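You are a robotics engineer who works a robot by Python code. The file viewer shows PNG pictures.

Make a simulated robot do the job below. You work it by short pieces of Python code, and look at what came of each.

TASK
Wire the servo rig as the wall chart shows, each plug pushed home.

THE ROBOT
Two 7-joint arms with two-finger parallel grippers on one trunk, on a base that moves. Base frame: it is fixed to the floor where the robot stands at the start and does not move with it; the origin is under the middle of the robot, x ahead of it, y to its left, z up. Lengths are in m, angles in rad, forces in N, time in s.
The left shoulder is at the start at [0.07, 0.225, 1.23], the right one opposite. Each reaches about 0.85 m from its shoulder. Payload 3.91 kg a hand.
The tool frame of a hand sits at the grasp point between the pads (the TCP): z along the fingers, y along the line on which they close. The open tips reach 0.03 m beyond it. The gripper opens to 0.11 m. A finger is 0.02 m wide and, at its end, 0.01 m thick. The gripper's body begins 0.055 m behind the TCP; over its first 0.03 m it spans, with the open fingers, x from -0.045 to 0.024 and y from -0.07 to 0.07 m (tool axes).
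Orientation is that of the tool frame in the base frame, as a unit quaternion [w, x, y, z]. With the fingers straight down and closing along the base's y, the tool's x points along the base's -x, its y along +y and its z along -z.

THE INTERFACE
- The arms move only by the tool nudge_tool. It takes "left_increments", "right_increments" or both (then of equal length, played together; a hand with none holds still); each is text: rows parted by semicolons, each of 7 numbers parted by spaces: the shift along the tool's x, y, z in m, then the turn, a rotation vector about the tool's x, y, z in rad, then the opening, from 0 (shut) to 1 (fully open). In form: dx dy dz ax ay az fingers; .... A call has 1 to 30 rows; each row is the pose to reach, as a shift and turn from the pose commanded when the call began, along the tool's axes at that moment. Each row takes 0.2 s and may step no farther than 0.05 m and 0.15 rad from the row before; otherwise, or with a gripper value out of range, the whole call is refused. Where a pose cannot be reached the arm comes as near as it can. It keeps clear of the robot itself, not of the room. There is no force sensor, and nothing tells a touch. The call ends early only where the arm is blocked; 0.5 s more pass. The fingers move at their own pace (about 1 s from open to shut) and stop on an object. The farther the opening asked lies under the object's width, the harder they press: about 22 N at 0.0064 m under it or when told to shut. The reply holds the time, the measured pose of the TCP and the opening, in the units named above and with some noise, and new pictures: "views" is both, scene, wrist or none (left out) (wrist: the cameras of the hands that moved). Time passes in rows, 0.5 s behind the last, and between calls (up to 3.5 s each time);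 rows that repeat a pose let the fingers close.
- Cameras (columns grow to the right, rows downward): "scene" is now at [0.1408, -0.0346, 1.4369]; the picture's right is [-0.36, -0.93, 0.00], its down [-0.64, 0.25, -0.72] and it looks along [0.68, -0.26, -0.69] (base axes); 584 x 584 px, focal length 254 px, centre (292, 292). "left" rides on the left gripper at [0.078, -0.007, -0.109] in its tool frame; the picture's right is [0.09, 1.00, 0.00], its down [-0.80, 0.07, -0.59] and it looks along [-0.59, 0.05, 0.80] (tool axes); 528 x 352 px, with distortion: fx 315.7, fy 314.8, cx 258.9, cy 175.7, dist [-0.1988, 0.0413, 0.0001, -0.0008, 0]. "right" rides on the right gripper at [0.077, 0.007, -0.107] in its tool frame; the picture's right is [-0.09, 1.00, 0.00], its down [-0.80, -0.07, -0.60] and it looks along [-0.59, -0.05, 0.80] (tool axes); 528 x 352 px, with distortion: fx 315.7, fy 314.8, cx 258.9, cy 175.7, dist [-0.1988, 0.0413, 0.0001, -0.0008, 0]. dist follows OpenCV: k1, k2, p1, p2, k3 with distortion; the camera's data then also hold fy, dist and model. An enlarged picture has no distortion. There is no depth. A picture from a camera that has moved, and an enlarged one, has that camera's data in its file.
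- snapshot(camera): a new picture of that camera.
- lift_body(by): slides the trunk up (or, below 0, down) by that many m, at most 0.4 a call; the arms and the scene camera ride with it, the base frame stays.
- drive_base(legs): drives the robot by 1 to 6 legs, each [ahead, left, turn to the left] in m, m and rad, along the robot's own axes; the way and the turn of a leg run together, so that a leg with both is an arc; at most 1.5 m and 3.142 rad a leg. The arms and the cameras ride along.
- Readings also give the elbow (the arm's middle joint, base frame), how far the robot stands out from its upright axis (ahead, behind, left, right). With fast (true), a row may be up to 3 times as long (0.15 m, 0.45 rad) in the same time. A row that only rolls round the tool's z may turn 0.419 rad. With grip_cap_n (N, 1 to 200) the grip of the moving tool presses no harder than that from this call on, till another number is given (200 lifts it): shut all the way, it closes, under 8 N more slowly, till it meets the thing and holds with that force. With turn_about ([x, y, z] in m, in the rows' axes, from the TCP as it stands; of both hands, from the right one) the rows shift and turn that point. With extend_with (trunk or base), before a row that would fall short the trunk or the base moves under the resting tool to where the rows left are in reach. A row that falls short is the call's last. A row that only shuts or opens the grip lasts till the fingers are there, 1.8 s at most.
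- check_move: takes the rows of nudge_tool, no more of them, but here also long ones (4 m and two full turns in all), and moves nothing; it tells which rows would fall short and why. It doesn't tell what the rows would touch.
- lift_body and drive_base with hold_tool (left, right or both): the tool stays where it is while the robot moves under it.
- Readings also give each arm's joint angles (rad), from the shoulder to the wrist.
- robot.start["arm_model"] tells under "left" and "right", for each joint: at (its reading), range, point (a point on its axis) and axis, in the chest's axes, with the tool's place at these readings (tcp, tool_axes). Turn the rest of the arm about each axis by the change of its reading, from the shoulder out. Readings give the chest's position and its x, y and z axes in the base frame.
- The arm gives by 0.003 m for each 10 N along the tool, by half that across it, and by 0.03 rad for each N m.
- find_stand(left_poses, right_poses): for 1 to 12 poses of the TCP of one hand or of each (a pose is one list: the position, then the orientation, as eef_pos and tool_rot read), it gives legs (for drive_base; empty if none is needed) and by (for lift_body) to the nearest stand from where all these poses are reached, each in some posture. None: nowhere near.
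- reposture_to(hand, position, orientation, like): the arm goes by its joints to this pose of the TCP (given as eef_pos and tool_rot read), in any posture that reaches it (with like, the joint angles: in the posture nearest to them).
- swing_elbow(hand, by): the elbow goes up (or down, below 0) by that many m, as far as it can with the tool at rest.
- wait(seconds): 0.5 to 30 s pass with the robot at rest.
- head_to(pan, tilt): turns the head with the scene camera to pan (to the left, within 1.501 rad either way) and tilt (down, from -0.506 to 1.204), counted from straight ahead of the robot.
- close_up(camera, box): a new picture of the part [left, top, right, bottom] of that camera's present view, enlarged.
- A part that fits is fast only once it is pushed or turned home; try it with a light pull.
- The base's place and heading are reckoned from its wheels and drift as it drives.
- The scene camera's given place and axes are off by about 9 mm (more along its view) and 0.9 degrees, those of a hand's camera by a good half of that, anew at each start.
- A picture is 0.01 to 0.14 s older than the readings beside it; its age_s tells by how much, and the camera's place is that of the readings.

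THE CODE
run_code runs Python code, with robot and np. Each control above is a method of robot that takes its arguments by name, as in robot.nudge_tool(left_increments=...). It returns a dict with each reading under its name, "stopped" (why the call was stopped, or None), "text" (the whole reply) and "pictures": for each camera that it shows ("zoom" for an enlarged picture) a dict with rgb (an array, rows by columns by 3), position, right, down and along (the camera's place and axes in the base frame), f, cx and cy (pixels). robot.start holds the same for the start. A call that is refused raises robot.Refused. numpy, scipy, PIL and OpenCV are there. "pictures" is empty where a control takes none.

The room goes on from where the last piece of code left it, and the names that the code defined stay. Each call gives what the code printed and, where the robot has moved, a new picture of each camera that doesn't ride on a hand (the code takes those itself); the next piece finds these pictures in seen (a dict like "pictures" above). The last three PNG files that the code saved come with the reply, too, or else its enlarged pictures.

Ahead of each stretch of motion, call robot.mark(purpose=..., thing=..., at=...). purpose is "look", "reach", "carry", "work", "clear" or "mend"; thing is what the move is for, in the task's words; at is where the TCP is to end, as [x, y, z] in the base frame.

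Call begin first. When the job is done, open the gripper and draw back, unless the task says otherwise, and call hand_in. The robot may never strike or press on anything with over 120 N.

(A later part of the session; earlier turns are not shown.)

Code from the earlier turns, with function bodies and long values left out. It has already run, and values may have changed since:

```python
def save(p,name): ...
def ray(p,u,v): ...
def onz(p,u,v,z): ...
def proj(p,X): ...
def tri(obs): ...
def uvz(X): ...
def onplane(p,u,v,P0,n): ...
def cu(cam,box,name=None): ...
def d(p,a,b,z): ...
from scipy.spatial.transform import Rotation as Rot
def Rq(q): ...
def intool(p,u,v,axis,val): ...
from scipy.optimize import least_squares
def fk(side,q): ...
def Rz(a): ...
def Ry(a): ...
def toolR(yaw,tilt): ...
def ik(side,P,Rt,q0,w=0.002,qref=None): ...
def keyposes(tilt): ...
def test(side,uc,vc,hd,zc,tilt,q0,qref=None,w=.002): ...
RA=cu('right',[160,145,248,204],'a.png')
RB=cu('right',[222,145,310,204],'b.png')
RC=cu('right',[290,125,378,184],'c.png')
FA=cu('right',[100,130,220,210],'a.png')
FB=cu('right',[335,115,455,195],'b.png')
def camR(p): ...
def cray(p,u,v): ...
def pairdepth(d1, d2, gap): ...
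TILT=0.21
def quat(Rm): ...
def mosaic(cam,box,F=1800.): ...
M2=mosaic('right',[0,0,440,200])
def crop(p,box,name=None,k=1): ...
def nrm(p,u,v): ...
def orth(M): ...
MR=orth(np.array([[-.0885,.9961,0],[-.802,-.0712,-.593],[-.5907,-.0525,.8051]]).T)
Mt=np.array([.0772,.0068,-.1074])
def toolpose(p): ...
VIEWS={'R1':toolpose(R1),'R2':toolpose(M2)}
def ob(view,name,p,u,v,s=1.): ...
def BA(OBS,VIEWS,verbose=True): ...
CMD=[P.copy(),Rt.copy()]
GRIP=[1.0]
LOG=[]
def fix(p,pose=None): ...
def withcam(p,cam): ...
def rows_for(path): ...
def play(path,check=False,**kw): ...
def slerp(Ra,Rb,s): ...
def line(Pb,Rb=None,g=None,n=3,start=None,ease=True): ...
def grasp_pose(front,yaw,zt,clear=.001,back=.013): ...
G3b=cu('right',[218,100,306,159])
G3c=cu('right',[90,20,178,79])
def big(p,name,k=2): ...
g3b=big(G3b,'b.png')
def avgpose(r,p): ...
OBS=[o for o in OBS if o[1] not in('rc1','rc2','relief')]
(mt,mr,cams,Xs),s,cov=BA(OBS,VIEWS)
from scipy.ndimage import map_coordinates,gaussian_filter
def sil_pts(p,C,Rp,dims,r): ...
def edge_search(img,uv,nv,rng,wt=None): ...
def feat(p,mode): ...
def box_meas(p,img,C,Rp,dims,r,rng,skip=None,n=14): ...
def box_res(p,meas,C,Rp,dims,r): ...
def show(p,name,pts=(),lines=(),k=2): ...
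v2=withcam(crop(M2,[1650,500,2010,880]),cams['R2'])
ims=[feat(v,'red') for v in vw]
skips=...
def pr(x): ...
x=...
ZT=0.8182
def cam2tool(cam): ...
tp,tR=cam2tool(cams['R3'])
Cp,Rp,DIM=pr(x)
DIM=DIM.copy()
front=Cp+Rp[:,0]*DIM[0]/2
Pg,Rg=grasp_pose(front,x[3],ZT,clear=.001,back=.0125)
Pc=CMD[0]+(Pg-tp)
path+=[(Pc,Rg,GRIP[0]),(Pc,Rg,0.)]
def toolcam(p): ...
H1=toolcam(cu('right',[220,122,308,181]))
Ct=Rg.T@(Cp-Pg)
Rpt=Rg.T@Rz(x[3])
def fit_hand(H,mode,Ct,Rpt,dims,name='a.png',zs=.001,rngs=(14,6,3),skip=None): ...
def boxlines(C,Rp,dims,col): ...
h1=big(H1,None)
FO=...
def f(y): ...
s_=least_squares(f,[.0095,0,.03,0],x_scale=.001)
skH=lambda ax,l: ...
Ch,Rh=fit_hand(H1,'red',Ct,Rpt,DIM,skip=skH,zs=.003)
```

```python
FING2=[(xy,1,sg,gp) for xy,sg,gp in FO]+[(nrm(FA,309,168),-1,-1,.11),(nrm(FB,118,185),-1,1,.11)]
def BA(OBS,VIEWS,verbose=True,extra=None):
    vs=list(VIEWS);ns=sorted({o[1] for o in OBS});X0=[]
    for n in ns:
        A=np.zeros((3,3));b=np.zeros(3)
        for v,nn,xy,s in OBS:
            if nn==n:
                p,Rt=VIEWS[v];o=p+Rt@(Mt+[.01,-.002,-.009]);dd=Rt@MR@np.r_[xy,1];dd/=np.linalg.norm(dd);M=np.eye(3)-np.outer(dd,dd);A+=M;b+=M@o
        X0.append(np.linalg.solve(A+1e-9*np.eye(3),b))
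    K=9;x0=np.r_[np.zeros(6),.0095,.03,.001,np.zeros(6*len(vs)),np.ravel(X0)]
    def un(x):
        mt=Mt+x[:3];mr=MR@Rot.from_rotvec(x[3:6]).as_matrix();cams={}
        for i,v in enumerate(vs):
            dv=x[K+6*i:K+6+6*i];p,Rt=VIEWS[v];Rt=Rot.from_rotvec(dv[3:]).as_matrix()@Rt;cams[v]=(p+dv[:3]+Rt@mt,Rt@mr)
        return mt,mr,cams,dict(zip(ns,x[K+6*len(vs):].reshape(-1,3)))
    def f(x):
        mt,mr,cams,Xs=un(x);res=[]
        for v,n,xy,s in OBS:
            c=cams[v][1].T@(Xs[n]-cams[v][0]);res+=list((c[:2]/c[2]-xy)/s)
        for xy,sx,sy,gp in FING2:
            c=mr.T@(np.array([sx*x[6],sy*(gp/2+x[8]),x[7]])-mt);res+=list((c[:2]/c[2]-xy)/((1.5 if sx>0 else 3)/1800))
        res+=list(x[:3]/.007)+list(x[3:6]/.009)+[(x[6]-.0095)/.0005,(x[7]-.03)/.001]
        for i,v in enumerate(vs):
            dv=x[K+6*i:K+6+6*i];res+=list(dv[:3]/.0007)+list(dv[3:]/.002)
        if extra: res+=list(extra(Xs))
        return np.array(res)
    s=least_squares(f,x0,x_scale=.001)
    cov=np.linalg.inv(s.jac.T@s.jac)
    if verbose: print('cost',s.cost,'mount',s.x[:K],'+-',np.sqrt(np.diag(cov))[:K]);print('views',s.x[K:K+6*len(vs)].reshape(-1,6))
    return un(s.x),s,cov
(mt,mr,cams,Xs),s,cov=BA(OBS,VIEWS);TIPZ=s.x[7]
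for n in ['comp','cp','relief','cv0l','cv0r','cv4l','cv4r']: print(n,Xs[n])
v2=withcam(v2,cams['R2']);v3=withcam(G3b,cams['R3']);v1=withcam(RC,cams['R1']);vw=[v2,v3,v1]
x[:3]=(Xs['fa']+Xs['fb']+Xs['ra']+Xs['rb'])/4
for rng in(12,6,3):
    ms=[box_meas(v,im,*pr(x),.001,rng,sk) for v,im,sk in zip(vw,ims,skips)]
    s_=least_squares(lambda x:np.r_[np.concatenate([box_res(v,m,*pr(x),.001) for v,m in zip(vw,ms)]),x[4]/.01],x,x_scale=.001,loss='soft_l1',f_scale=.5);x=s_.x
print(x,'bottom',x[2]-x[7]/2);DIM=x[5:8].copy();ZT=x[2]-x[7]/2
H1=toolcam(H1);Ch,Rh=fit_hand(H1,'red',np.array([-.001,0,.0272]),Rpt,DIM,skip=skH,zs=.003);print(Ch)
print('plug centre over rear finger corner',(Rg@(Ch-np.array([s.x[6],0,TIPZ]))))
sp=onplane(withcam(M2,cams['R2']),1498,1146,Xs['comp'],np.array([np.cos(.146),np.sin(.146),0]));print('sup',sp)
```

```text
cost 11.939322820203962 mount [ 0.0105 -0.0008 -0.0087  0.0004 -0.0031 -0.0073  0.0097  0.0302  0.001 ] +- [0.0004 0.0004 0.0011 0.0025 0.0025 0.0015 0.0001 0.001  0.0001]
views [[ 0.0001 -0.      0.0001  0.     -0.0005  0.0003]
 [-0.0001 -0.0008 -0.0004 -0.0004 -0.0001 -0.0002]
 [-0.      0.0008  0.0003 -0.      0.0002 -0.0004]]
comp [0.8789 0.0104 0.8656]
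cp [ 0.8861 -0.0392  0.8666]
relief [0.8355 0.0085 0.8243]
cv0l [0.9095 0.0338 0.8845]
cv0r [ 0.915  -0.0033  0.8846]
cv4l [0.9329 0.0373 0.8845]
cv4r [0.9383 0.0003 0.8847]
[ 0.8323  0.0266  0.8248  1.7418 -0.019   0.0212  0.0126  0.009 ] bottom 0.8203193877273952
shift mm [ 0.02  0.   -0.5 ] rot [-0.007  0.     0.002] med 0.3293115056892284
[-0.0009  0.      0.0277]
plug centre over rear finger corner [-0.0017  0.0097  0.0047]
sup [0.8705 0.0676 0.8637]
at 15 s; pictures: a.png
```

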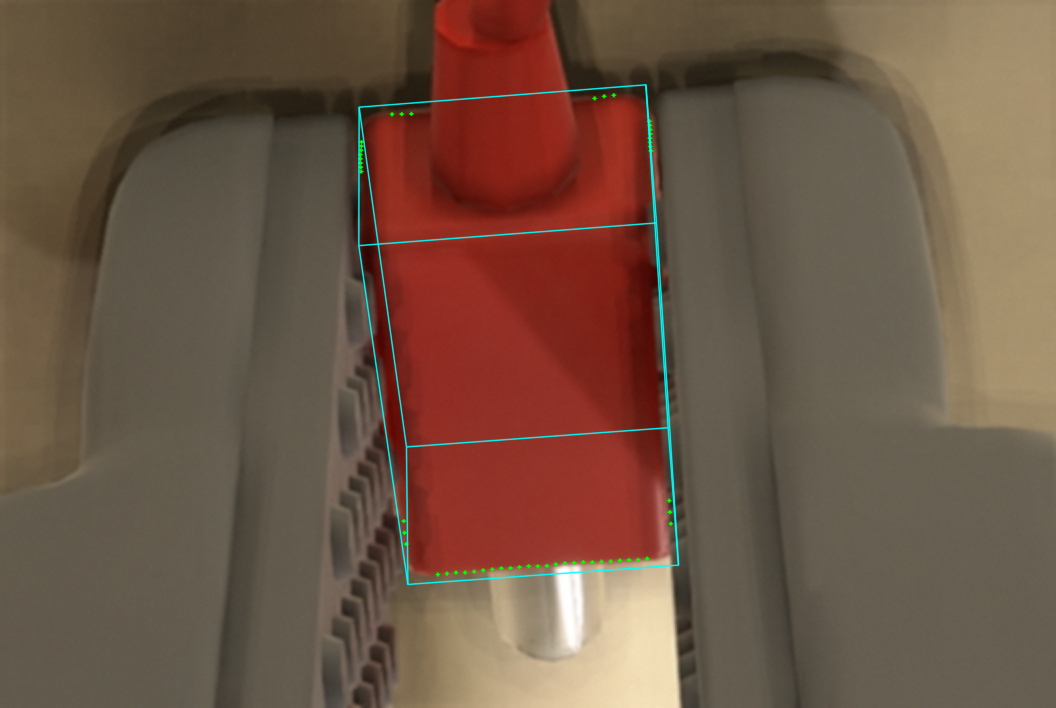

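```python
YR=0.146;nv_=np.array([np.cos(YR),np.sin(YR),0]);nu_=np.array([np.sin(YR),-np.cos(YR),0]);UP=np.array([0,0,1.])
def carry(Pb,Rb,g=None,lift=0.,n=None,up0=.25,dn=.25,via=None):
    Pa,Ra=CMD;g=GRIP[0] if g is None else g
    ang=np.linalg.norm(Rot.from_matrix(Rb@Ra.T).as_rotvec())
    s=np.linspace(0,1,400);sm=lambda t:(lambda t:t*t*(3-2*t))(np.clip(t,0,1))
    # Bezier with a rise at the start
    c1_=Pa+UP*lift;c2_=Pb+(UP*max(lift+Pa[2]-Pb[2],0) if via is None else via)
    B=((1-s)**3)[:,None]*Pa+(3*s*(1-s)**2)[:,None]*c1_+(3*s*s*(1-s))[:,None]*c2_+(s**3)[:,None]*Pb
    a=sm((s-.08)/.84)
    ds=np.maximum(np.linalg.norm(np.diff(B,axis=0),axis=1)/.035,np.diff(a)*ang/.135)
    ds=np.maximum(ds,np.linalg.norm(np.diff(B,axis=0),axis=1)/(.010+.12*np.minimum(s[1:],1-s[1:])))
    cs=np.r_[0,np.cumsum(ds)];n=n or int(np.ceil(cs[-1]));ii=np.clip(np.searchsorted(cs,np.arange(1,n+1)/n*cs[-1]-1e-9),0,399)
    return [(B[i],slerp(Ra,Rb,a[i]),g) for i in ii]
Ri=toolR(YR,TILT)
SOCK={'sup':np.array([.8705,.0676,.865])}
Pi=SOCK['sup']-nv_*(DIM[0]/2+.0095+.012)-Ri@Ch
path=carry(Pi,Ri,lift=.05,via=-nv_*.02+UP*.005);print(len(path),Pi)
print(play(path,check=True)['text'])
robot.mark(purpose='carry',thing='red power plug to the SUPPLY socket',at=[float(v) for v in Pi])
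r=play(path,views='wrist');save(r['pictures']['right'],'a.png')
I1=cu('right',[200,120,332,208],'b.png')
```

```text
14 [0.8321 0.062  0.8919]
every row is in reach
t 18.0 stopped None meas-cmd mm [ 0.4  0.  -0.1] rot mrad [ 1.  3. -1.] gap 0.0119 q [0.403, -0.04, -0.197, 1.388, -0.014, -1.58, 0.208] chest [0.2285, 0.1154, 1.2891]
at 18 s; pictures: scene, a.png, b.png
```

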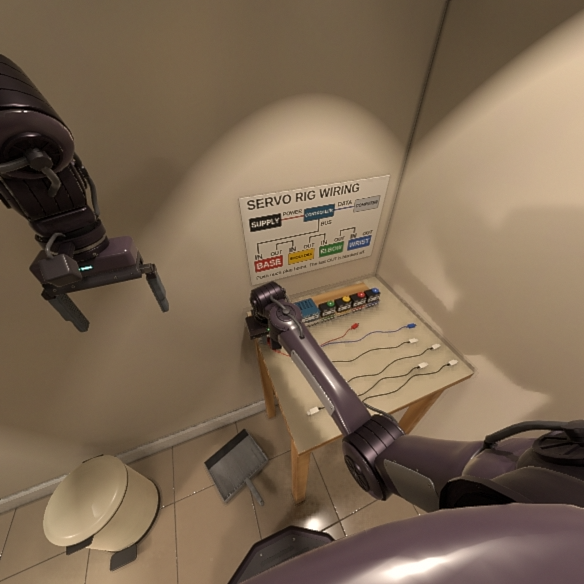

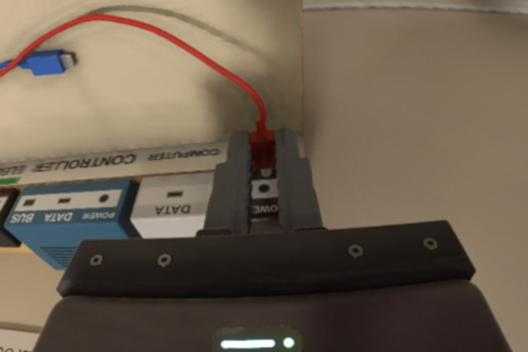

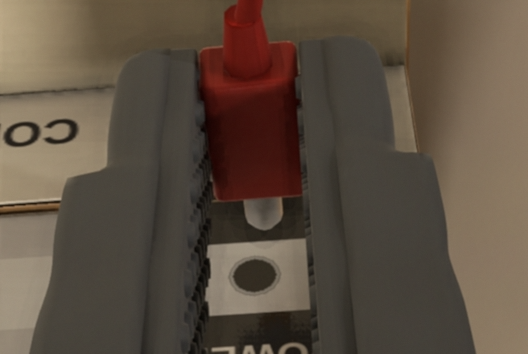

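```python
I1a=cu('right',[220,150,308,209]);I1b=cu('right',[130,165,218,224]);I1c=cu('right',[15,170,125,243]);I1h=cu('right',[220,122,308,181])
i1a=big(I1a,'a.png');i1b=big(I1b,'b.png');i1c=big(I1c,'c.png')
```

```text
at 18 s; pictures: a.png, b.png, c.png
```

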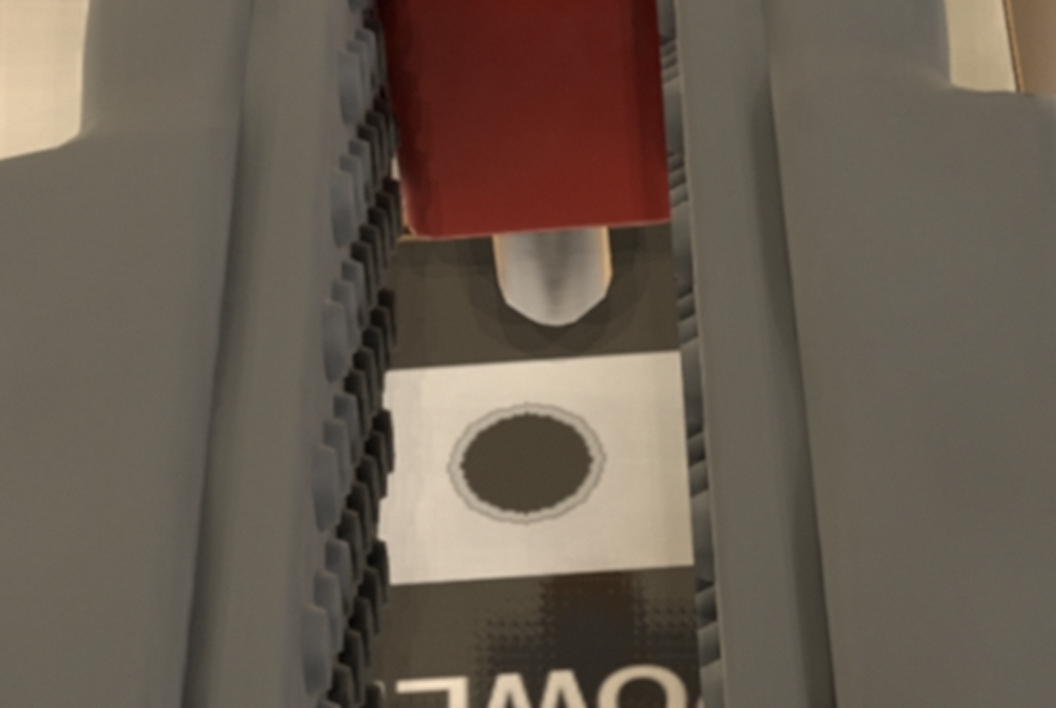

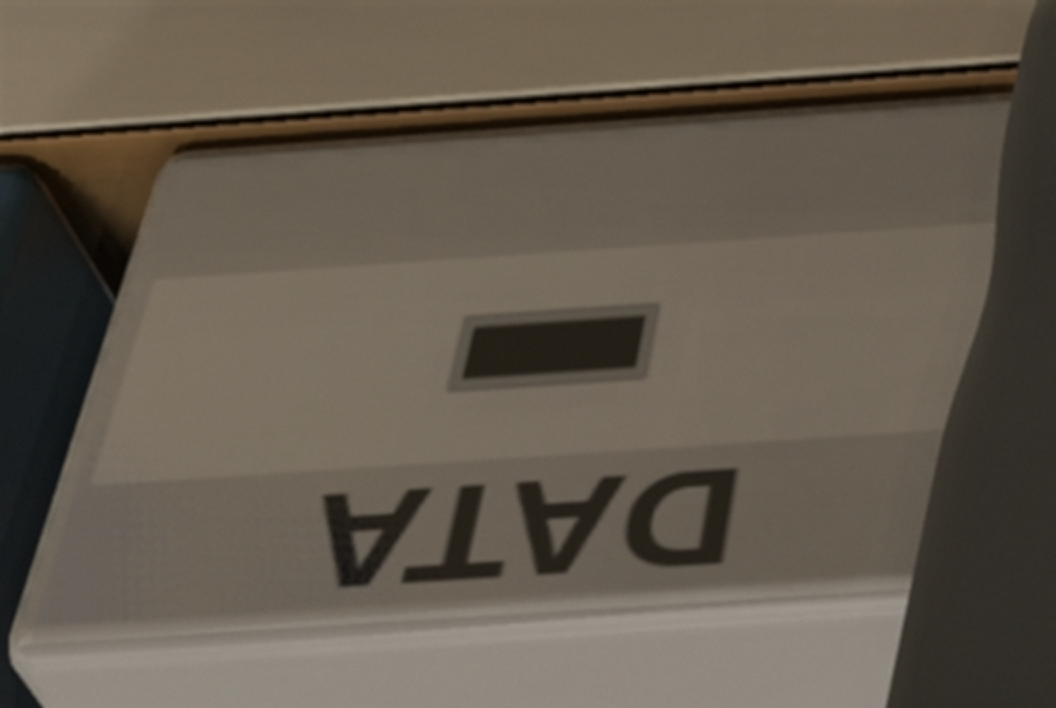

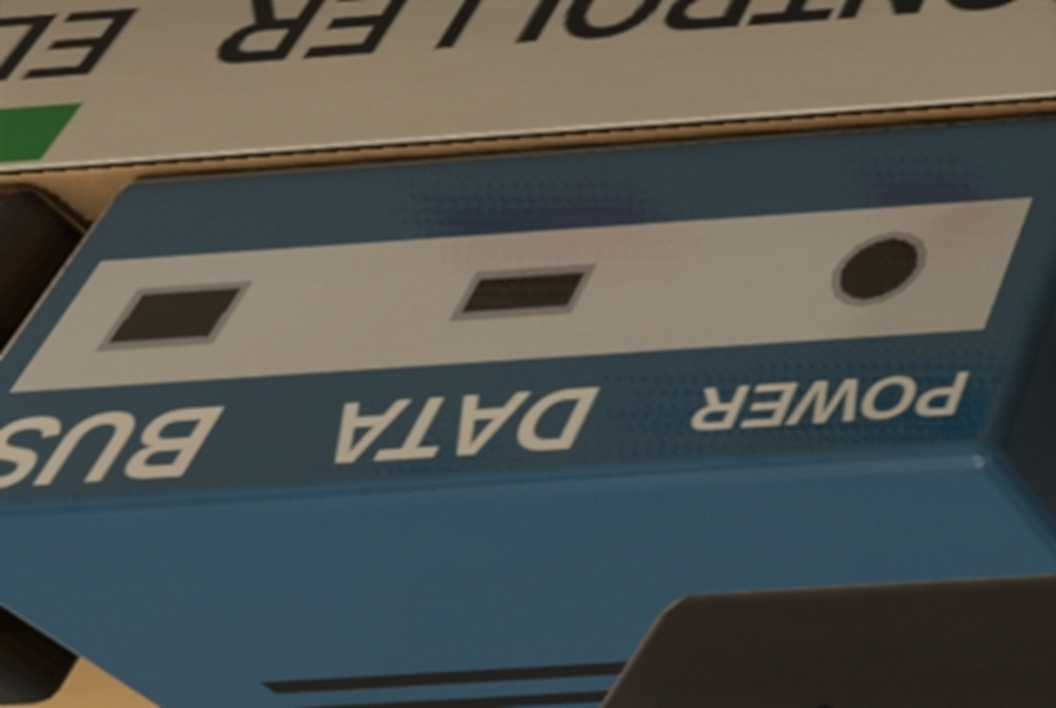

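```python
from scipy.ndimage import label,binary_dilation
def blob(p,u,v,rad=None,ret=False):
    g=p['rgb'].astype(np.float32);g=gaussian_filter(g[...,1]*.6+g[...,2]*.4,.7);H_,W_=g.shape
    u,v=int(round(u)),int(round(v));rad=rad or 60
    x0,y0=max(u-rad,0),max(v-rad,0);w=g[y0:v+rad,x0:u+rad];uu,vv=u-x0,v-y0
    lo=np.median(w[vv-1:vv+2,uu-1:uu+2]);hi=np.percentile(w,85);th=lo+.4*(hi-lo)
    lab,_=label(w<th);m=lab==lab[vv,uu]
    if lab[vv,uu]==0: return None
    md=binary_dilation(m,iterations=1);wt=np.clip((th+.15*(hi-lo)-w)/(.3*(hi-lo)),0,1)*md
    yy,xx=np.mgrid[:w.shape[0],:w.shape[1]];c=np.array([(wt*xx).sum(),(wt*yy).sum()])/wt.sum()+[x0,y0]
    return (c,wt.sum()) if ret else c
VIEWS['I1']=avgpose(r,I1a)
OBS=[o for o in OBS if o[1] not in('comp','cp')]
lst=[('I1','sup',I1a,263,231),('I1','comp',I1b,277,173),('I1','cp',I1c,439,134),('I1','cd',I1c,261,146),('I1','cb',I1c,87,158),
('R1','comp',RC,388,253),('R1','cp',RC,236,265),('R1','cd',RC,139,272),('R1','cb',RC,42,279),('R1','cb',RB,451,160),('R1','ei',RB,340,169),('R1','eo',RB,258,175),('R1','si',RB,157,183),('R1','so',RB,78,189),('R1','so',RA,450,188),('R1','bi',RA,351,197),('R1','bo',RA,274,203),('R1','wi',RA,176,210),
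('R2','comp',M2,1359,750),('R2','cp',M2,1170,202),('R2','sup',M2,1498,1146),('R3','cp',G3c,209,200)]
for v,n,p,u_,v_ in lst:
    c,ar=blob(p,u_,v_,rad=30 if v=='R1' else (75 if v!='R3' else 90),ret=True);print(v,n,c.round(1),(c-[u_,v_]).round(1),round(ar));ob(v,n,p,*c,.5 if v in('R1','I1') else 1)
SN=['sup','comp','cp','cd','cb','ei','eo','si','so','bi','bo','wi']
def row(Xs):
    X=np.array([Xs[n] for n in SN]);dd=X[-1]-X[0];dd[2]=0;dd/=np.linalg.norm(dd);nn=np.array([-dd[1],dd[0],0])
    vz=[Xs[n][2] for n in Xs if n.startswith('cv')]
    return np.r_[(X[:,2]-X[:,2].mean())/.0001,((X-X.mean(0))@nn)/.0001,(vz-np.mean(vz))/.0002]
def BA2():
    global mt,mr,cams,Xs,SOCK,YR,nv_,nu_,TIPZ
    (mt,mr,cams,Xs),s,cov=BA(OBS,VIEWS,extra=row);TIPZ=s.x[7]
    SOCK={n:Xs[n] for n in SN};dd=SOCK['wi']-SOCK['sup'];YR=np.arctan2(dd[0],-dd[1]);nv_=np.array([np.cos(YR),np.sin(YR),0]);nu_=np.array([np.sin(YR),-np.cos(YR),0])
    print('YR',YR,'max res',np.abs(s.fun).max())
    for n in SN: print(n,SOCK[n],((SOCK[n]-SOCK['sup'])@np.c_[nu_,nv_,UP]*1000).round(2))
    return s
# start values for points seen only once: give them a second, loose sight from the scene picture
_BA=BA
def BA(OBS,VIEWS,verbose=True,extra=None):
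    cnt={}
    for o in OBS: cnt.setdefault(o[1],set()).add(o[0])
    add=[]
    for n,vs in cnt.items():
        if len(vs)<2 and n in SN:
            o=[o for o in OBS if o[1]==n][0];c,Rc_=cams[o[0]];dd=Rc_@np.r_[o[2],1];X=c+dd*(.8655-c[2])/dd[2]
            q=cams['R2'][1].T@(X-cams['R2'][0]) if False else None
            p_,R_=VIEWS['I1'];q=(R_@mr).T@(X-p_-R_@mt);add.append(('I1',n,q[:2]/q[2],1.0))
    return _BA(OBS+add,VIEWS,verbose,extra)
s=BA2()
```

```text
I1 sup [262.9 231.2] [-0.1  0.2] 2466
I1 comp [276.8 173.2] [-0.2  0.2] 2242
I1 cp [439.1 133.9] [ 0.1 -0.1] 855
I1 cd [261.3 145.7] [ 0.3 -0.3] 848
I1 cb [ 87.2 157.2] [ 0.2 -0.8] 1144
R1 comp [388.7 252.8] [ 0.7 -0.2] 187
R1 cp [235.5 264.7] [-0.5 -0.3] 176
R1 cd [138.4 272.1] [-0.6  0.1] 179
R1 cb [ 42.  279.6] [-0.   0.6] 247
R1 cb [450.6 160.2] [-0.4  0.2] 268
R1 ei [338.6 168.8] [-1.4 -0.2] 268
R1 eo [257.9 175.1] [-0.1  0.1] 260
R1 si [156.8 183. ] [-0.2 -0. ] 242
R1 so [ 77.4 189.1] [-0.6  0.1] 257
R1 so [449.6 189. ] [-0.4  1. ] 248
R1 bi [350.9 196.7] [-0.1 -0.3] 246
R1 bo [273.7 202.7] [-0.3 -0.3] 238
R1 wi [176.4 210.1] [0.4 0.1] 239
R2 comp [1359.1  750.4] [0.1 0.4] 1129
R2 cp [1170.2  205.7] [0.2 3.7] 2176
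R2 sup [1496.2 1146.1] [-1.8  0.1] 611
R3 cp [209.  200.3] [-0.   0.3] 3984
cost 13.583265885278433 mount [ 0.0107 -0.0007 -0.0088 -0.0005 -0.0037 -0.0076  0.0097  0.03    0.001 ] +- [0.0004 0.0003 0.001  0.0021 0.0019 0.0013 0.0001 0.0009 0.0001]
views [[ 0.      0.0001 -0.0001  0.0001 -0.0002  0.0005]
 [-0.0001 -0.001  -0.0002 -0.0008 -0.0003 -0.0004]
 [ 0.0001  0.0007  0.0002  0.0005  0.0006 -0.0001]
 [-0.0001  0.0003  0.0001 -0.0005 -0.0001  0.    ]]
YR 0.15350486071534364 max res 1.5282393447057152
sup [0.8704 0.0656 0.8658] [0. 0. 0.]
comp [0.879  0.0103 0.8658] [55.96  0.03 -0.  ]
cp [ 0.8866 -0.039   0.8658] [105.89  -0.01   0.03]
cd [ 0.8915 -0.0707  0.8658] [137.92   0.01  -0.01]
cb [ 0.8964 -0.1023  0.8658] [169.91   0.02  -0.01]
ei [ 0.9019 -0.1379  0.8658] [205.92   0.01   0.  ]
eo [ 0.9059 -0.1637  0.8658] [232.03   0.01   0.  ]
si [ 0.9109 -0.1962  0.8658] [264.92   0.01   0.  ]
so [ 0.9149 -0.222   0.8658] [291.     0.01  -0.  ]
bi [ 0.92   -0.2546  0.8658] [324.05   0.01   0.  ]
bo [ 0.9239 -0.2803  0.8658] [350.06   0.01   0.  ]
wi [ 0.929  -0.3129  0.8658] [383.01   0.    -0.  ]
at 18 s; pictures: none, as the robot has not moved
```

```python
Ch0,Rh0=fit_hand(toolcam(H1),'red',np.array([-.001,0,.0272]),Rpt,DIM,skip=skH,zs=.003);print(Ch0)
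Ch,Rh=fit_hand(toolcam(I1h),'red',Ch0,Rpt,DIM,skip=skH,zs=.0005,name='b.png');print(Ch)
tp,tR=cam2tool(cams['I1']);print('pose-cmd',(tp-CMD[0])*1000,Rot.from_matrix(tR@CMD[1].T).as_rotvec())
RIG=lambda:np.c_[nv_,-nu_,UP]
fr=tp+tR@(Ch+Rh[:,0]*DIM[0]/2);print('front - socket (fwd,left,up) mm',(fr-SOCK['sup'])@RIG()*1000,'plug rot',Rot.from_matrix(RIG().T@tR@Rh).as_rotvec())
def circ(C,Rp,rad): 
    a=np.linspace(0,2*np.pi,40);return C+np.c_[0*a,np.cos(a),np.sin(a)]@Rp.T*rad
T_=toolcam(I1a);f_=Ch+Rh[:,0]*DIM[0]/2;sk=tR.T@(SOCK['sup']-tp)
show(T_,'a.png',[],[(circ(f_+Rh[:,0]*.0075,Rh,.00265),(0,255,0)),(circ(f_+Rh[:,0]*.009,Rh,.0018),(255,255,0)),(circ(sk,tR.T@RIG(),.00315),(0,255,255)),(np.array([f_,f_+Rh[:,0]*.0215]),(255,0,255))])
```

```text
shift mm [-0.09  0.01 -0.26] rot [-0.007 -0.001  0.002] med 0.3025438428971683
[-0.0009  0.      0.0274]
shift mm [ 0.03  0.05 -0.05] rot [-0.013  0.012  0.002] med 0.20711624875432938
[-0.0009  0.0001  0.0275]
pose-cmd [ 0.2557  0.2665 -0.1493] [-0.0005  0.0006 -0.0002]
front - socket (fwd,left,up) mm [-20.9091   2.4011  -0.896 ] plug rot [-0.0135  0.0124 -0.0057]
at 18 s; pictures: b.png, a.png
```

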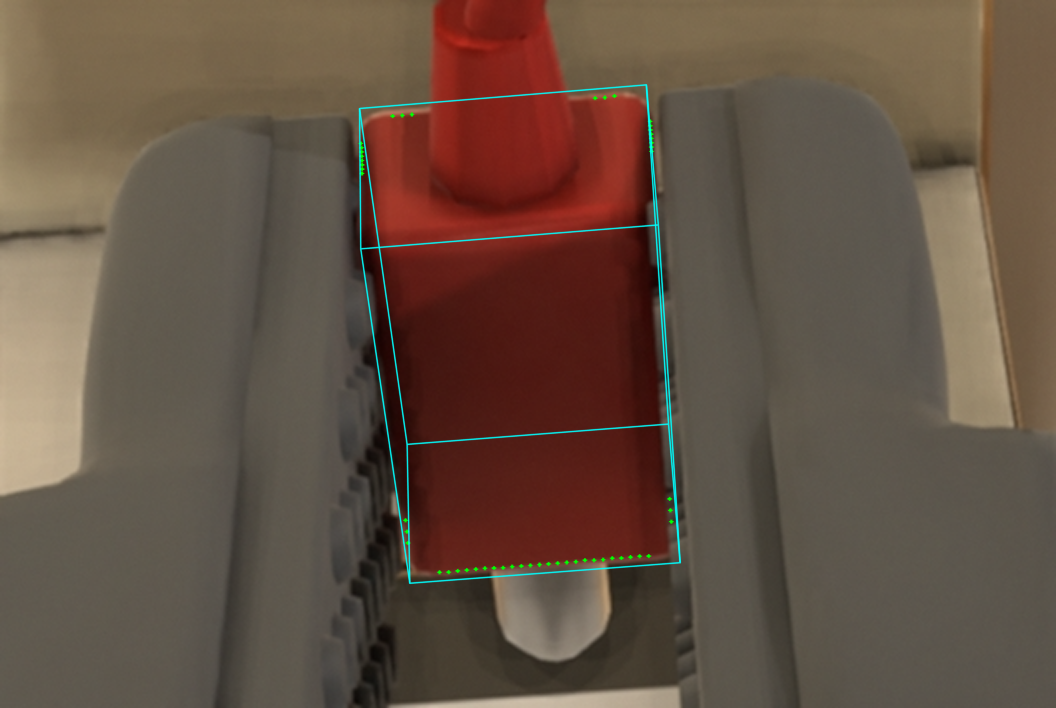

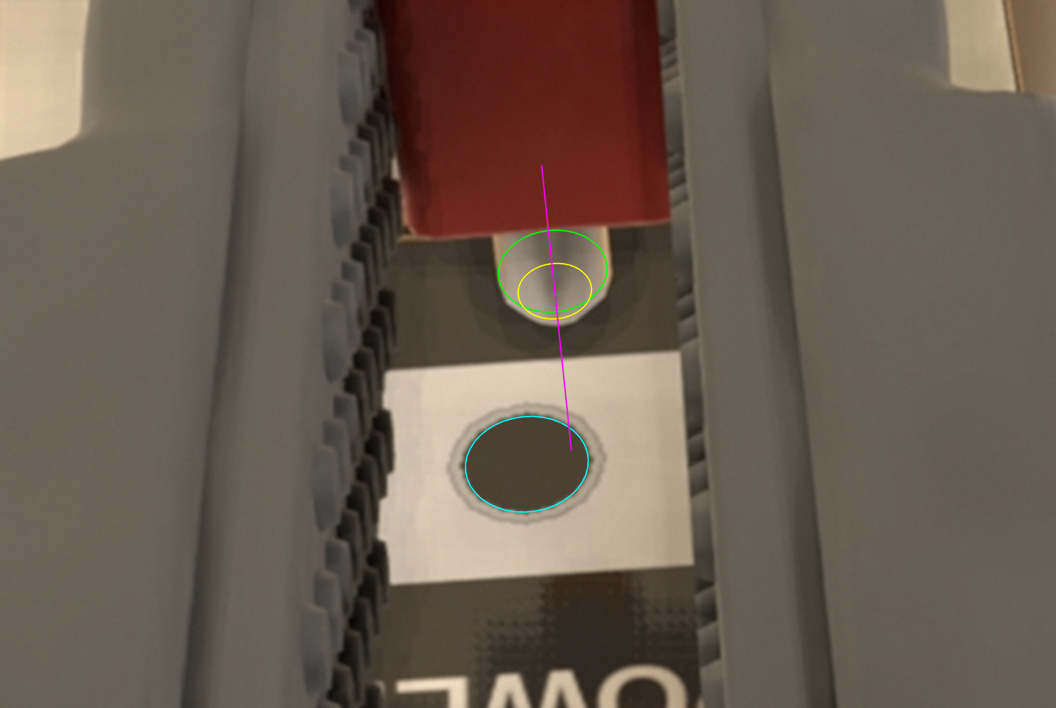

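```python
RAW=dict(f=315.7,fy=314.8,cx=258.9,cy=175.7,dist=np.array([-.1988,.0413,.0001,-.0008,0]))
def rawcam(pose):
    return fix(dict(RAW),pose)
def tile_at(X,pose=None,z=6,off=(0,0)):
    uv=proj(rawcam(pose or CMD),X)[0]+off;w,h=528/z,352/z
    x0=float(np.clip(uv[0]-w/2,0,528-w));y0=float(np.clip(uv[1]-h/2,0,352-h))
    return cu('right',[x0,y0,x0+w,y0+h])
DELTA=[np.zeros(3)]
def locate(names,tiles=None,verbose=True):
    tiles=list(tiles or []);ob_=[];pose=(CMD[0]+DELTA[0],CMD[1])
    for n in names:
        uv0=proj(rawcam(pose),SOCK[n])[0]
        if not(12<uv0[0]<516 and 10<uv0[1]<228): print('  out of view',n,uv0);continue
        T=None
        for t in tiles:
            uv=proj(fix(t,pose),SOCK[n])[0]
            if 70<uv[0]<t['rgb'].shape[1]-70 and 40<uv[1]<t['rgb'].shape[0]-40: T=t;break
        if T is None: T=tile_at(SOCK[n],pose);tiles.append(T)
        uv=proj(fix(T,pose),SOCK[n])[0]
        g=gaussian_filter(T['rgb'].astype(np.float32).mean(2),5);yy,xx=np.mgrid[:g.shape[0],:g.shape[1]]
        g=g+1e3*((xx-uv[0])**2+(yy-uv[1])**2>18**2)+.02*np.hypot(xx-uv[0],yy-uv[1]);j,i=np.unravel_index(np.argmin(g),g.shape)
        b=blob(T,i,j,rad=75,ret=True)
        if b is None: print('  none',n);continue
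        q=proj(fix(T,pose),[SOCK[n],SOCK[n]+nu_*.001,SOCK[n]+UP*.001]);a_=abs(np.linalg.det(q[1:]-q[0]))
        area=b[1]/a_
        if verbose: print('  ',n,(b[0]-uv).round(1),'area mm2 %.1f'%area)
        if 24<area<52: ob_.append((n,nrm(T,*b[0])))
    tpP,tRP=toolpose(tiles[0]);Rm=slerp(tRP,Rq(LOG[-1][2]['right_tool_rot']),.5);R0_=slerp(CMD[1],Rm,.35)
    p0=(2*CMD[0]+tpP+np.array(LOG[-1][2]['right_eef_pos']))/4
    def g(y): return p0+y[:3],Rot.from_rotvec(y[3:]).as_matrix()@R0_
    def f(y):
        p,Rt_=g(y);res=[]
        for n,xy in ob_:
            c=(Rt_@mr).T@(SOCK[n]-p-Rt_@mt);res+=list((c[:2]/c[2]-xy)*1800/.5)
        return np.r_[res,y[:3]/.0008,y[3:]/.002]
    s_=least_squares(f,np.zeros(6),x_scale=.001);p,Rt_=g(s_.x);DELTA[0]=p-CMD[0]
    print('pose-cmd mm (fwd,left,up)',(DELTA[0]@RIG()*1000).round(2),'rot',(Rot.from_matrix(Rt_@CMD[1].T).as_rotvec()@RIG()*1000).round(1),'res',s_.fun[:2*len(ob_)].round(1))
    return p,Rt_
def report(n,pose):
    fr=pose[0]+pose[1]@(Ch+Rh[:,0]*DIM[0]/2);e=(fr-SOCK[n])@RIG()*1000
    print('front - socket (fwd,left,up) mm',e.round(2),'plug rot',Rot.from_matrix(RIG().T@pose[1]@Rh).as_rotvec().round(3));return e
def aim(n,gap,pose,turn=True):
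    Rw=RIG()@Rh.T if turn else pose[1]
    Pw=SOCK[n]-nv_*gap-Rw@(Ch+Rh[:,0]*DIM[0]/2)
    return CMD[0]+(Pw-pose[0]),(Rw@pose[1].T)@CMD[1]
Rh=Rpt@Rot.from_rotvec([0,.008,0]).as_matrix()
Pn,Rn=aim('sup',.011,(tp,tR))
r=play(line(Pn,Rn,n=3))
T1=cu('right',[220,140,308,199]);pose=locate(['sup','comp','cp','cb'],[T1]);report('sup',pose)
def overlay(T,n,pose,name='a.png',kind='red'):
    T_=toolcam(T);f_=Ch+Rh[:,0]*DIM[0]/2;sk=pose[1].T@(SOCK[n]-pose[0]);Rs=pose[1].T@RIG()
    if kind=='red': ls=[(circ(f_+Rh[:,0]*.0095,Rh,.0018),(255,255,0)),(circ(sk,Rs,.0033),(0,255,255))]
    else:
        tl,tw,th=TONG[kind];ls=[(rect(f_+Rh[:,0]*tl,Rh,tw,th),(255,255,0)),(rect(sk,Rs,tw+.001,th+.001),(0,255,255))]
    show(T_,name,[],ls+[(rect(f_,Rh,DIM[1],DIM[2]),(255,0,255))])
def rect(C,Rp,w,h): return C+np.array([[0,1,1],[0,-1,1],[0,-1,-1],[0,1,-1],[0,1,1]])*[0,w/2,h/2]@Rp.T
overlay(T1,'sup',pose)
```

```text
t 19.1 stopped None meas-cmd mm [1.6 0.4 0.4] rot mrad [-3.  1.  1.] gap 0.0119 q [0.431, -0.042, -0.188, 1.349, -0.023, -1.566, 0.197] chest [0.2281, 0.1152, 1.2892]
   sup [2.3 3.3] area mm2 15.3
   comp [ 0.4 -8. ] area mm2 34.7
   cp [ 0.5 -8.1] area mm2 33.1
   cb [ 1.4 -8.6] area mm2 47.4
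pose-cmd mm (fwd,left,up) [ 0.45 -0.02  0.51] rot [-3.2  0.6  1.2] res [-0.3 -0.   0.5 -0.4 -0.2  0.5]
front - socket (fwd,left,up) mm [-10.84  -0.3    0.66] plug rot [-0.003 -0.     0.001]
at 19 s; pictures: scene, a.png
```

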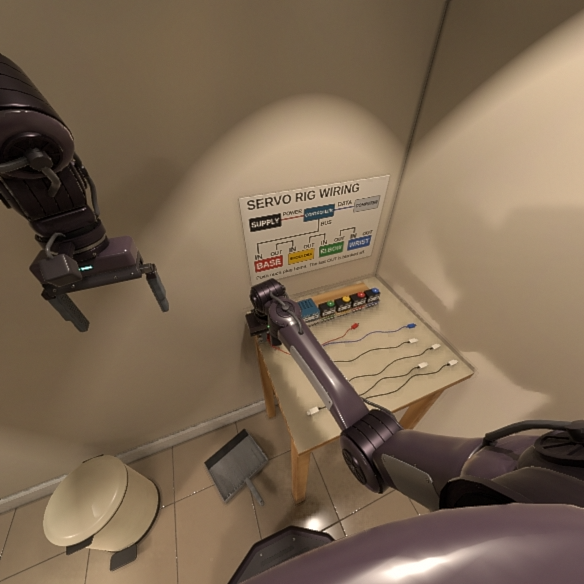

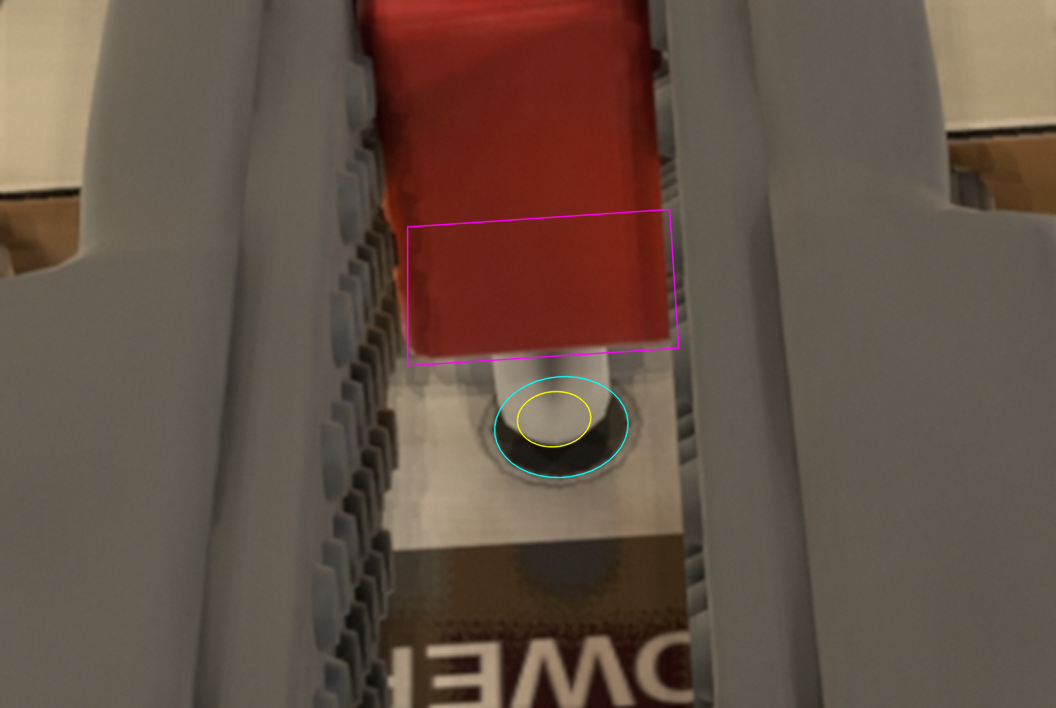

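```python
Pa_,Ra_=aim('sup',.010,pose,turn=False)
path=[(Pa_,Ra_,0.)]+line(Pa_+nv_*.012,Ra_,n=5,start=(Pa_,Ra_),ease=False)
robot.mark(purpose='work',thing='push the red power plug home in SUPPLY',at=[float(v) for v in path[-1][0]])
r=play(path)
T1=cu('right',[220,122,308,181]);pose=locate(['comp','cp','cd','cb'],[T1])
Ch1,Rh1=fit_hand(toolcam(T1),'red',Ch,Rh,DIM,skip=skH,zs=.0002,name='b.png');report('sup',pose)
big(T1,'a.png')
Lz=cu('left',[20,70,108,129],'c.png')
```

```text
t 20.6 stopped None meas-cmd mm [-2.3  0.1  0.7] rot mrad [-4.  7.  1.] gap 0.0119 q [0.476, -0.051, -0.182, 1.281, -0.023, -1.55, 0.194] chest [0.2254, 0.1139, 1.2904]
   comp [10.2 12.4] area mm2 34.1
   cp [13.7  8.8] area mm2 32.9
   cd [15.8  6.3] area mm2 32.6
   cb [18.4  5. ] area mm2 46.7
pose-cmd mm (fwd,left,up) [-1.91 -0.12  0.79] rot [-4.5  2.9  0.9] res [-0.1 -0.2  0.7 -0.4 -0.6  0.2 -0.   0.3]
shift mm [ 0.01 -0.   -0.  ] rot [-0.014  0.001  0.001] med 0.19845561696058195
front - socket (fwd,left,up) mm [-0.43 -0.14  0.25] plug rot [-0.004  0.002  0.001]
at 21 s; pictures: scene, b.png, a.png, c.png
```

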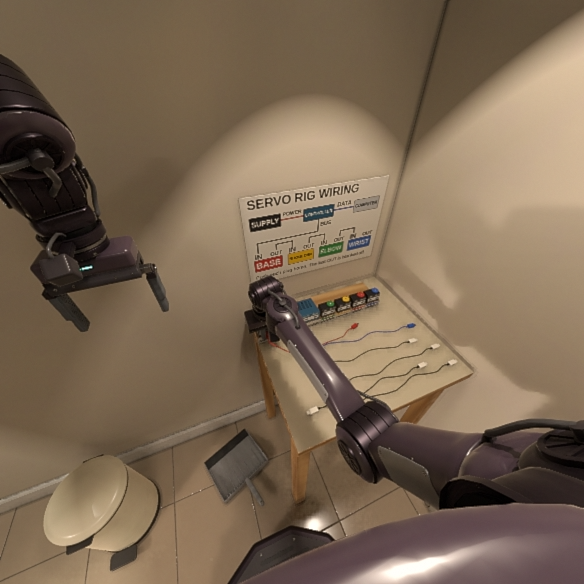

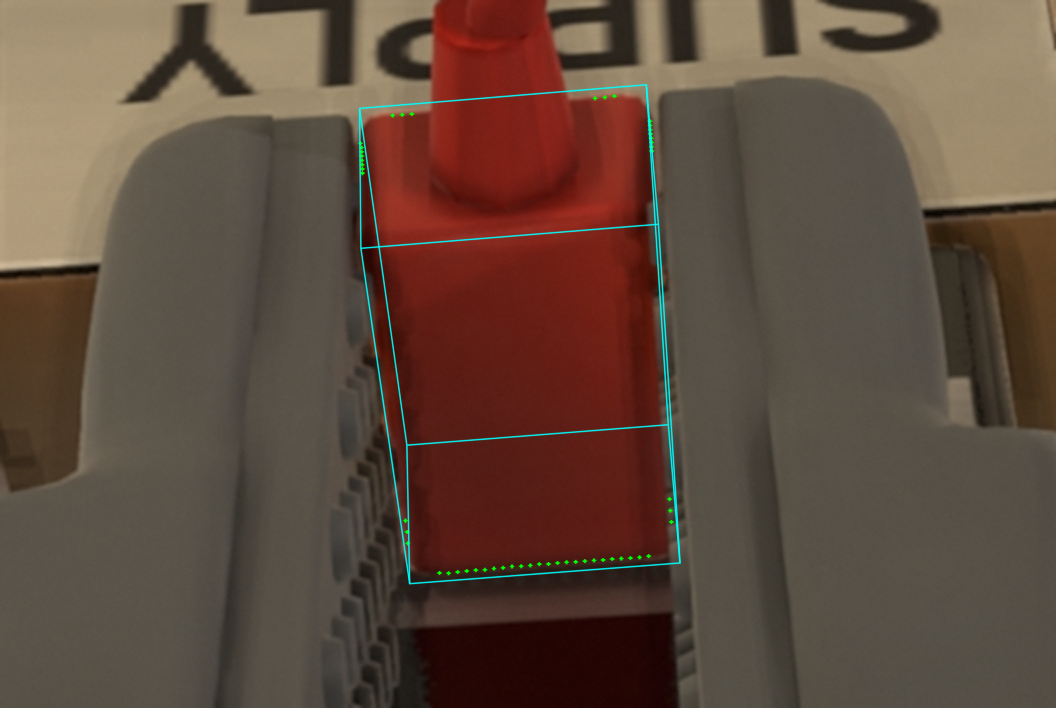

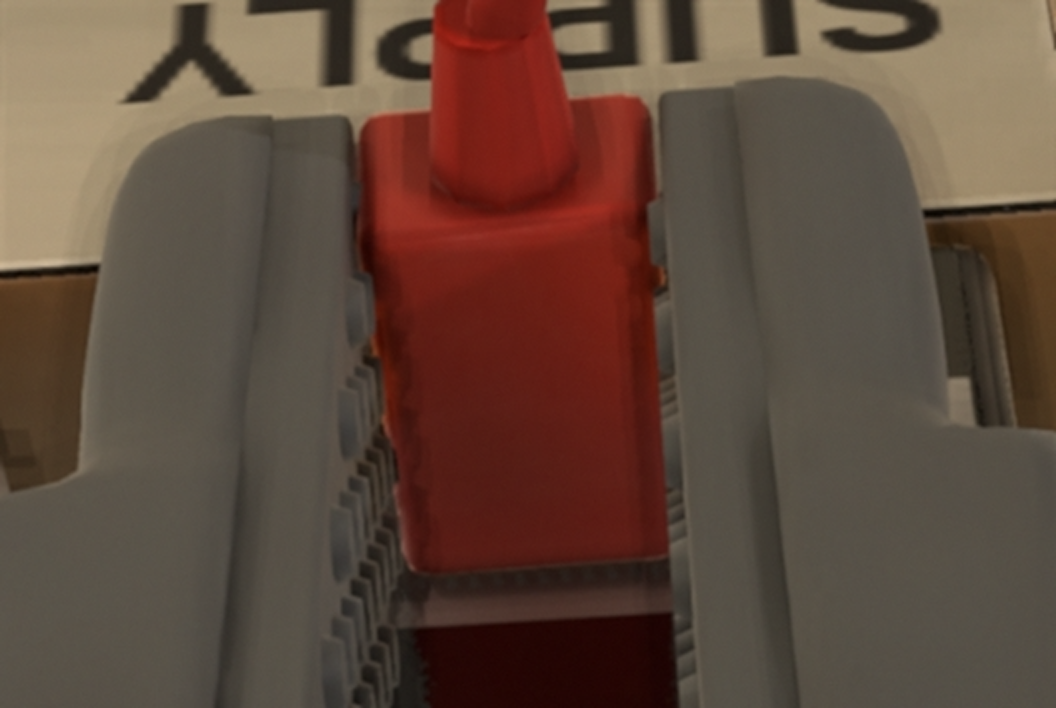

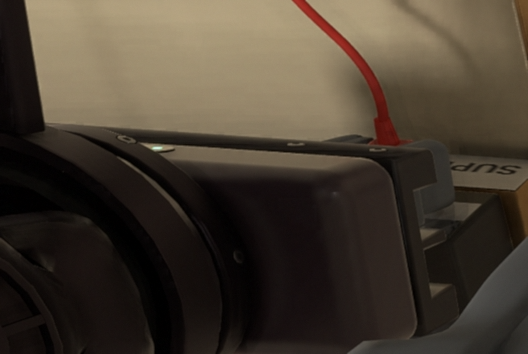

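```python
r=play(line(CMD[0]+nv_*.0022,n=2))
DELTA[0]=DELTA[0]-nv_*.0018
T1=cu('right',[220,122,308,181]);pose=locate(['comp','cp','cd','cb'],[T1])
Ch1,Rh1=fit_hand(toolcam(T1),'red',Ch,Rh,DIM,skip=skH,zs=.0002,name='b.png');report('sup',pose);print(r['chest axes'],r['robot x, y, heading'])
```

```text
t 21.2 stopped None meas-cmd mm [-4.5 -0.1  0.7] rot mrad [-2.  7. -1.] gap 0.0119 q [0.48, -0.051, -0.18, 1.276, -0.023, -1.548, 0.194] chest [0.2239, 0.1157, 1.29]
   comp [2.1 2. ] area mm2 34.3
   cp [3.1 0.7] area mm2 33.0
   cd [ 4.6 -0.1] area mm2 32.5
   cb [ 5.7 -0.7] area mm2 47.1
pose-cmd mm (fwd,left,up) [-3.98 -0.08  0.73] rot [-3.8  3.1 -1. ] res [-0.1 -0.2  0.8 -0.2 -0.8  0.  -0.   0.3]
shift mm [ 0.01 -0.01  0.  ] rot [-0.013 -0.     0.001] med 0.256873639421593
front - socket (fwd,left,up) mm [-0.3  -0.12  0.18] plug rot [-0.003  0.002 -0.001]
[[0.9906, 0.1371, -0.002], [-0.1371, 0.9906, -0.0001], [0.002, 0.0004, 1.0]] [0.2253, 0.115, 0.138]
at 21 s; pictures: scene, b.png
```

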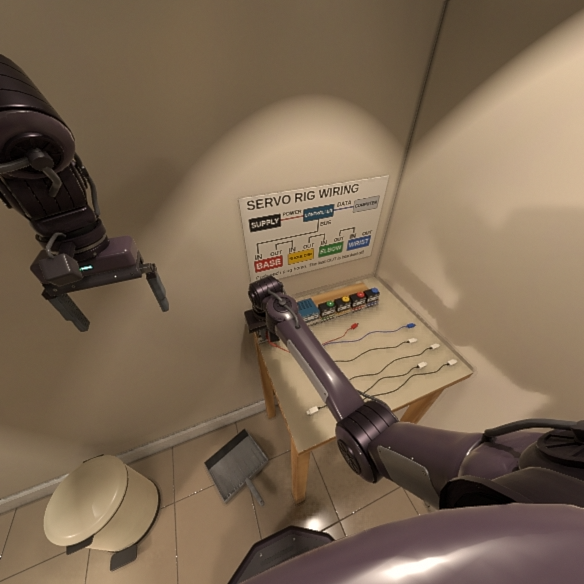

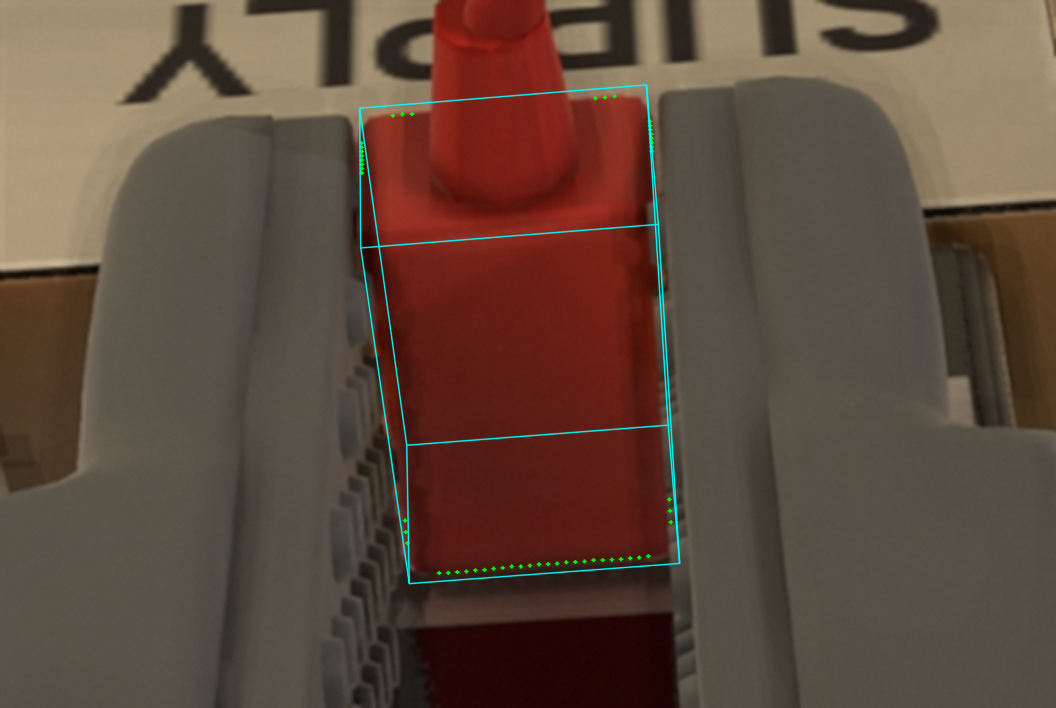

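```python
r=play(line(CMD[0]-nv_*.0058,n=2))
DELTA[0]=DELTA[0]+nv_*.0055
T1=cu('right',[220,122,308,181]);pose=locate(['comp','cp','cd','cb'],[T1])
Ch1,Rh1=fit_hand(toolcam(T1),'red',Ch,Rh,DIM,skip=skH,zs=.0002,name='b.png');report('sup',pose);print(r['chest axes'],r['robot x, y, heading'])
Zs=cu('scene',[280,290,440,450],'c.png')
```

```text
t 22.0 stopped None meas-cmd mm [0.8 0.7 0.4] rot mrad [-1. -2.  1.] gap 0.0119 q [0.461, -0.047, -0.183, 1.306, -0.021, -1.543, 0.195] chest [0.2274, 0.114, 1.2905]
   comp [1.1 0.1] area mm2 34.9
   cp [0.9 0.6] area mm2 33.8
   cd [1.6 0.3] area mm2 33.2
   cb [1.9 0.3] area mm2 47.9
pose-cmd mm (fwd,left,up) [ 1.39 -0.09  0.74] rot [-0.5 -1.4 -0.9] res [-0.4  0.5  0.9 -0.6 -0.4  0.  -0.1  0.1]
shift mm [-0.01 -0.03  0.02] rot [-0.014 -0.    -0.   ] med 0.2918586201833729
front - socket (fwd,left,up) mm [-0.6  -0.03  0.26] plug rot [-0.    -0.002 -0.001]
[[0.9905, 0.1375, -0.0045], [-0.1375, 0.9905, -0.0001], [0.0044, 0.0007, 1.0]] [0.2256, 0.1151, 0.138]
at 22 s; pictures: scene, b.png, c.png
```

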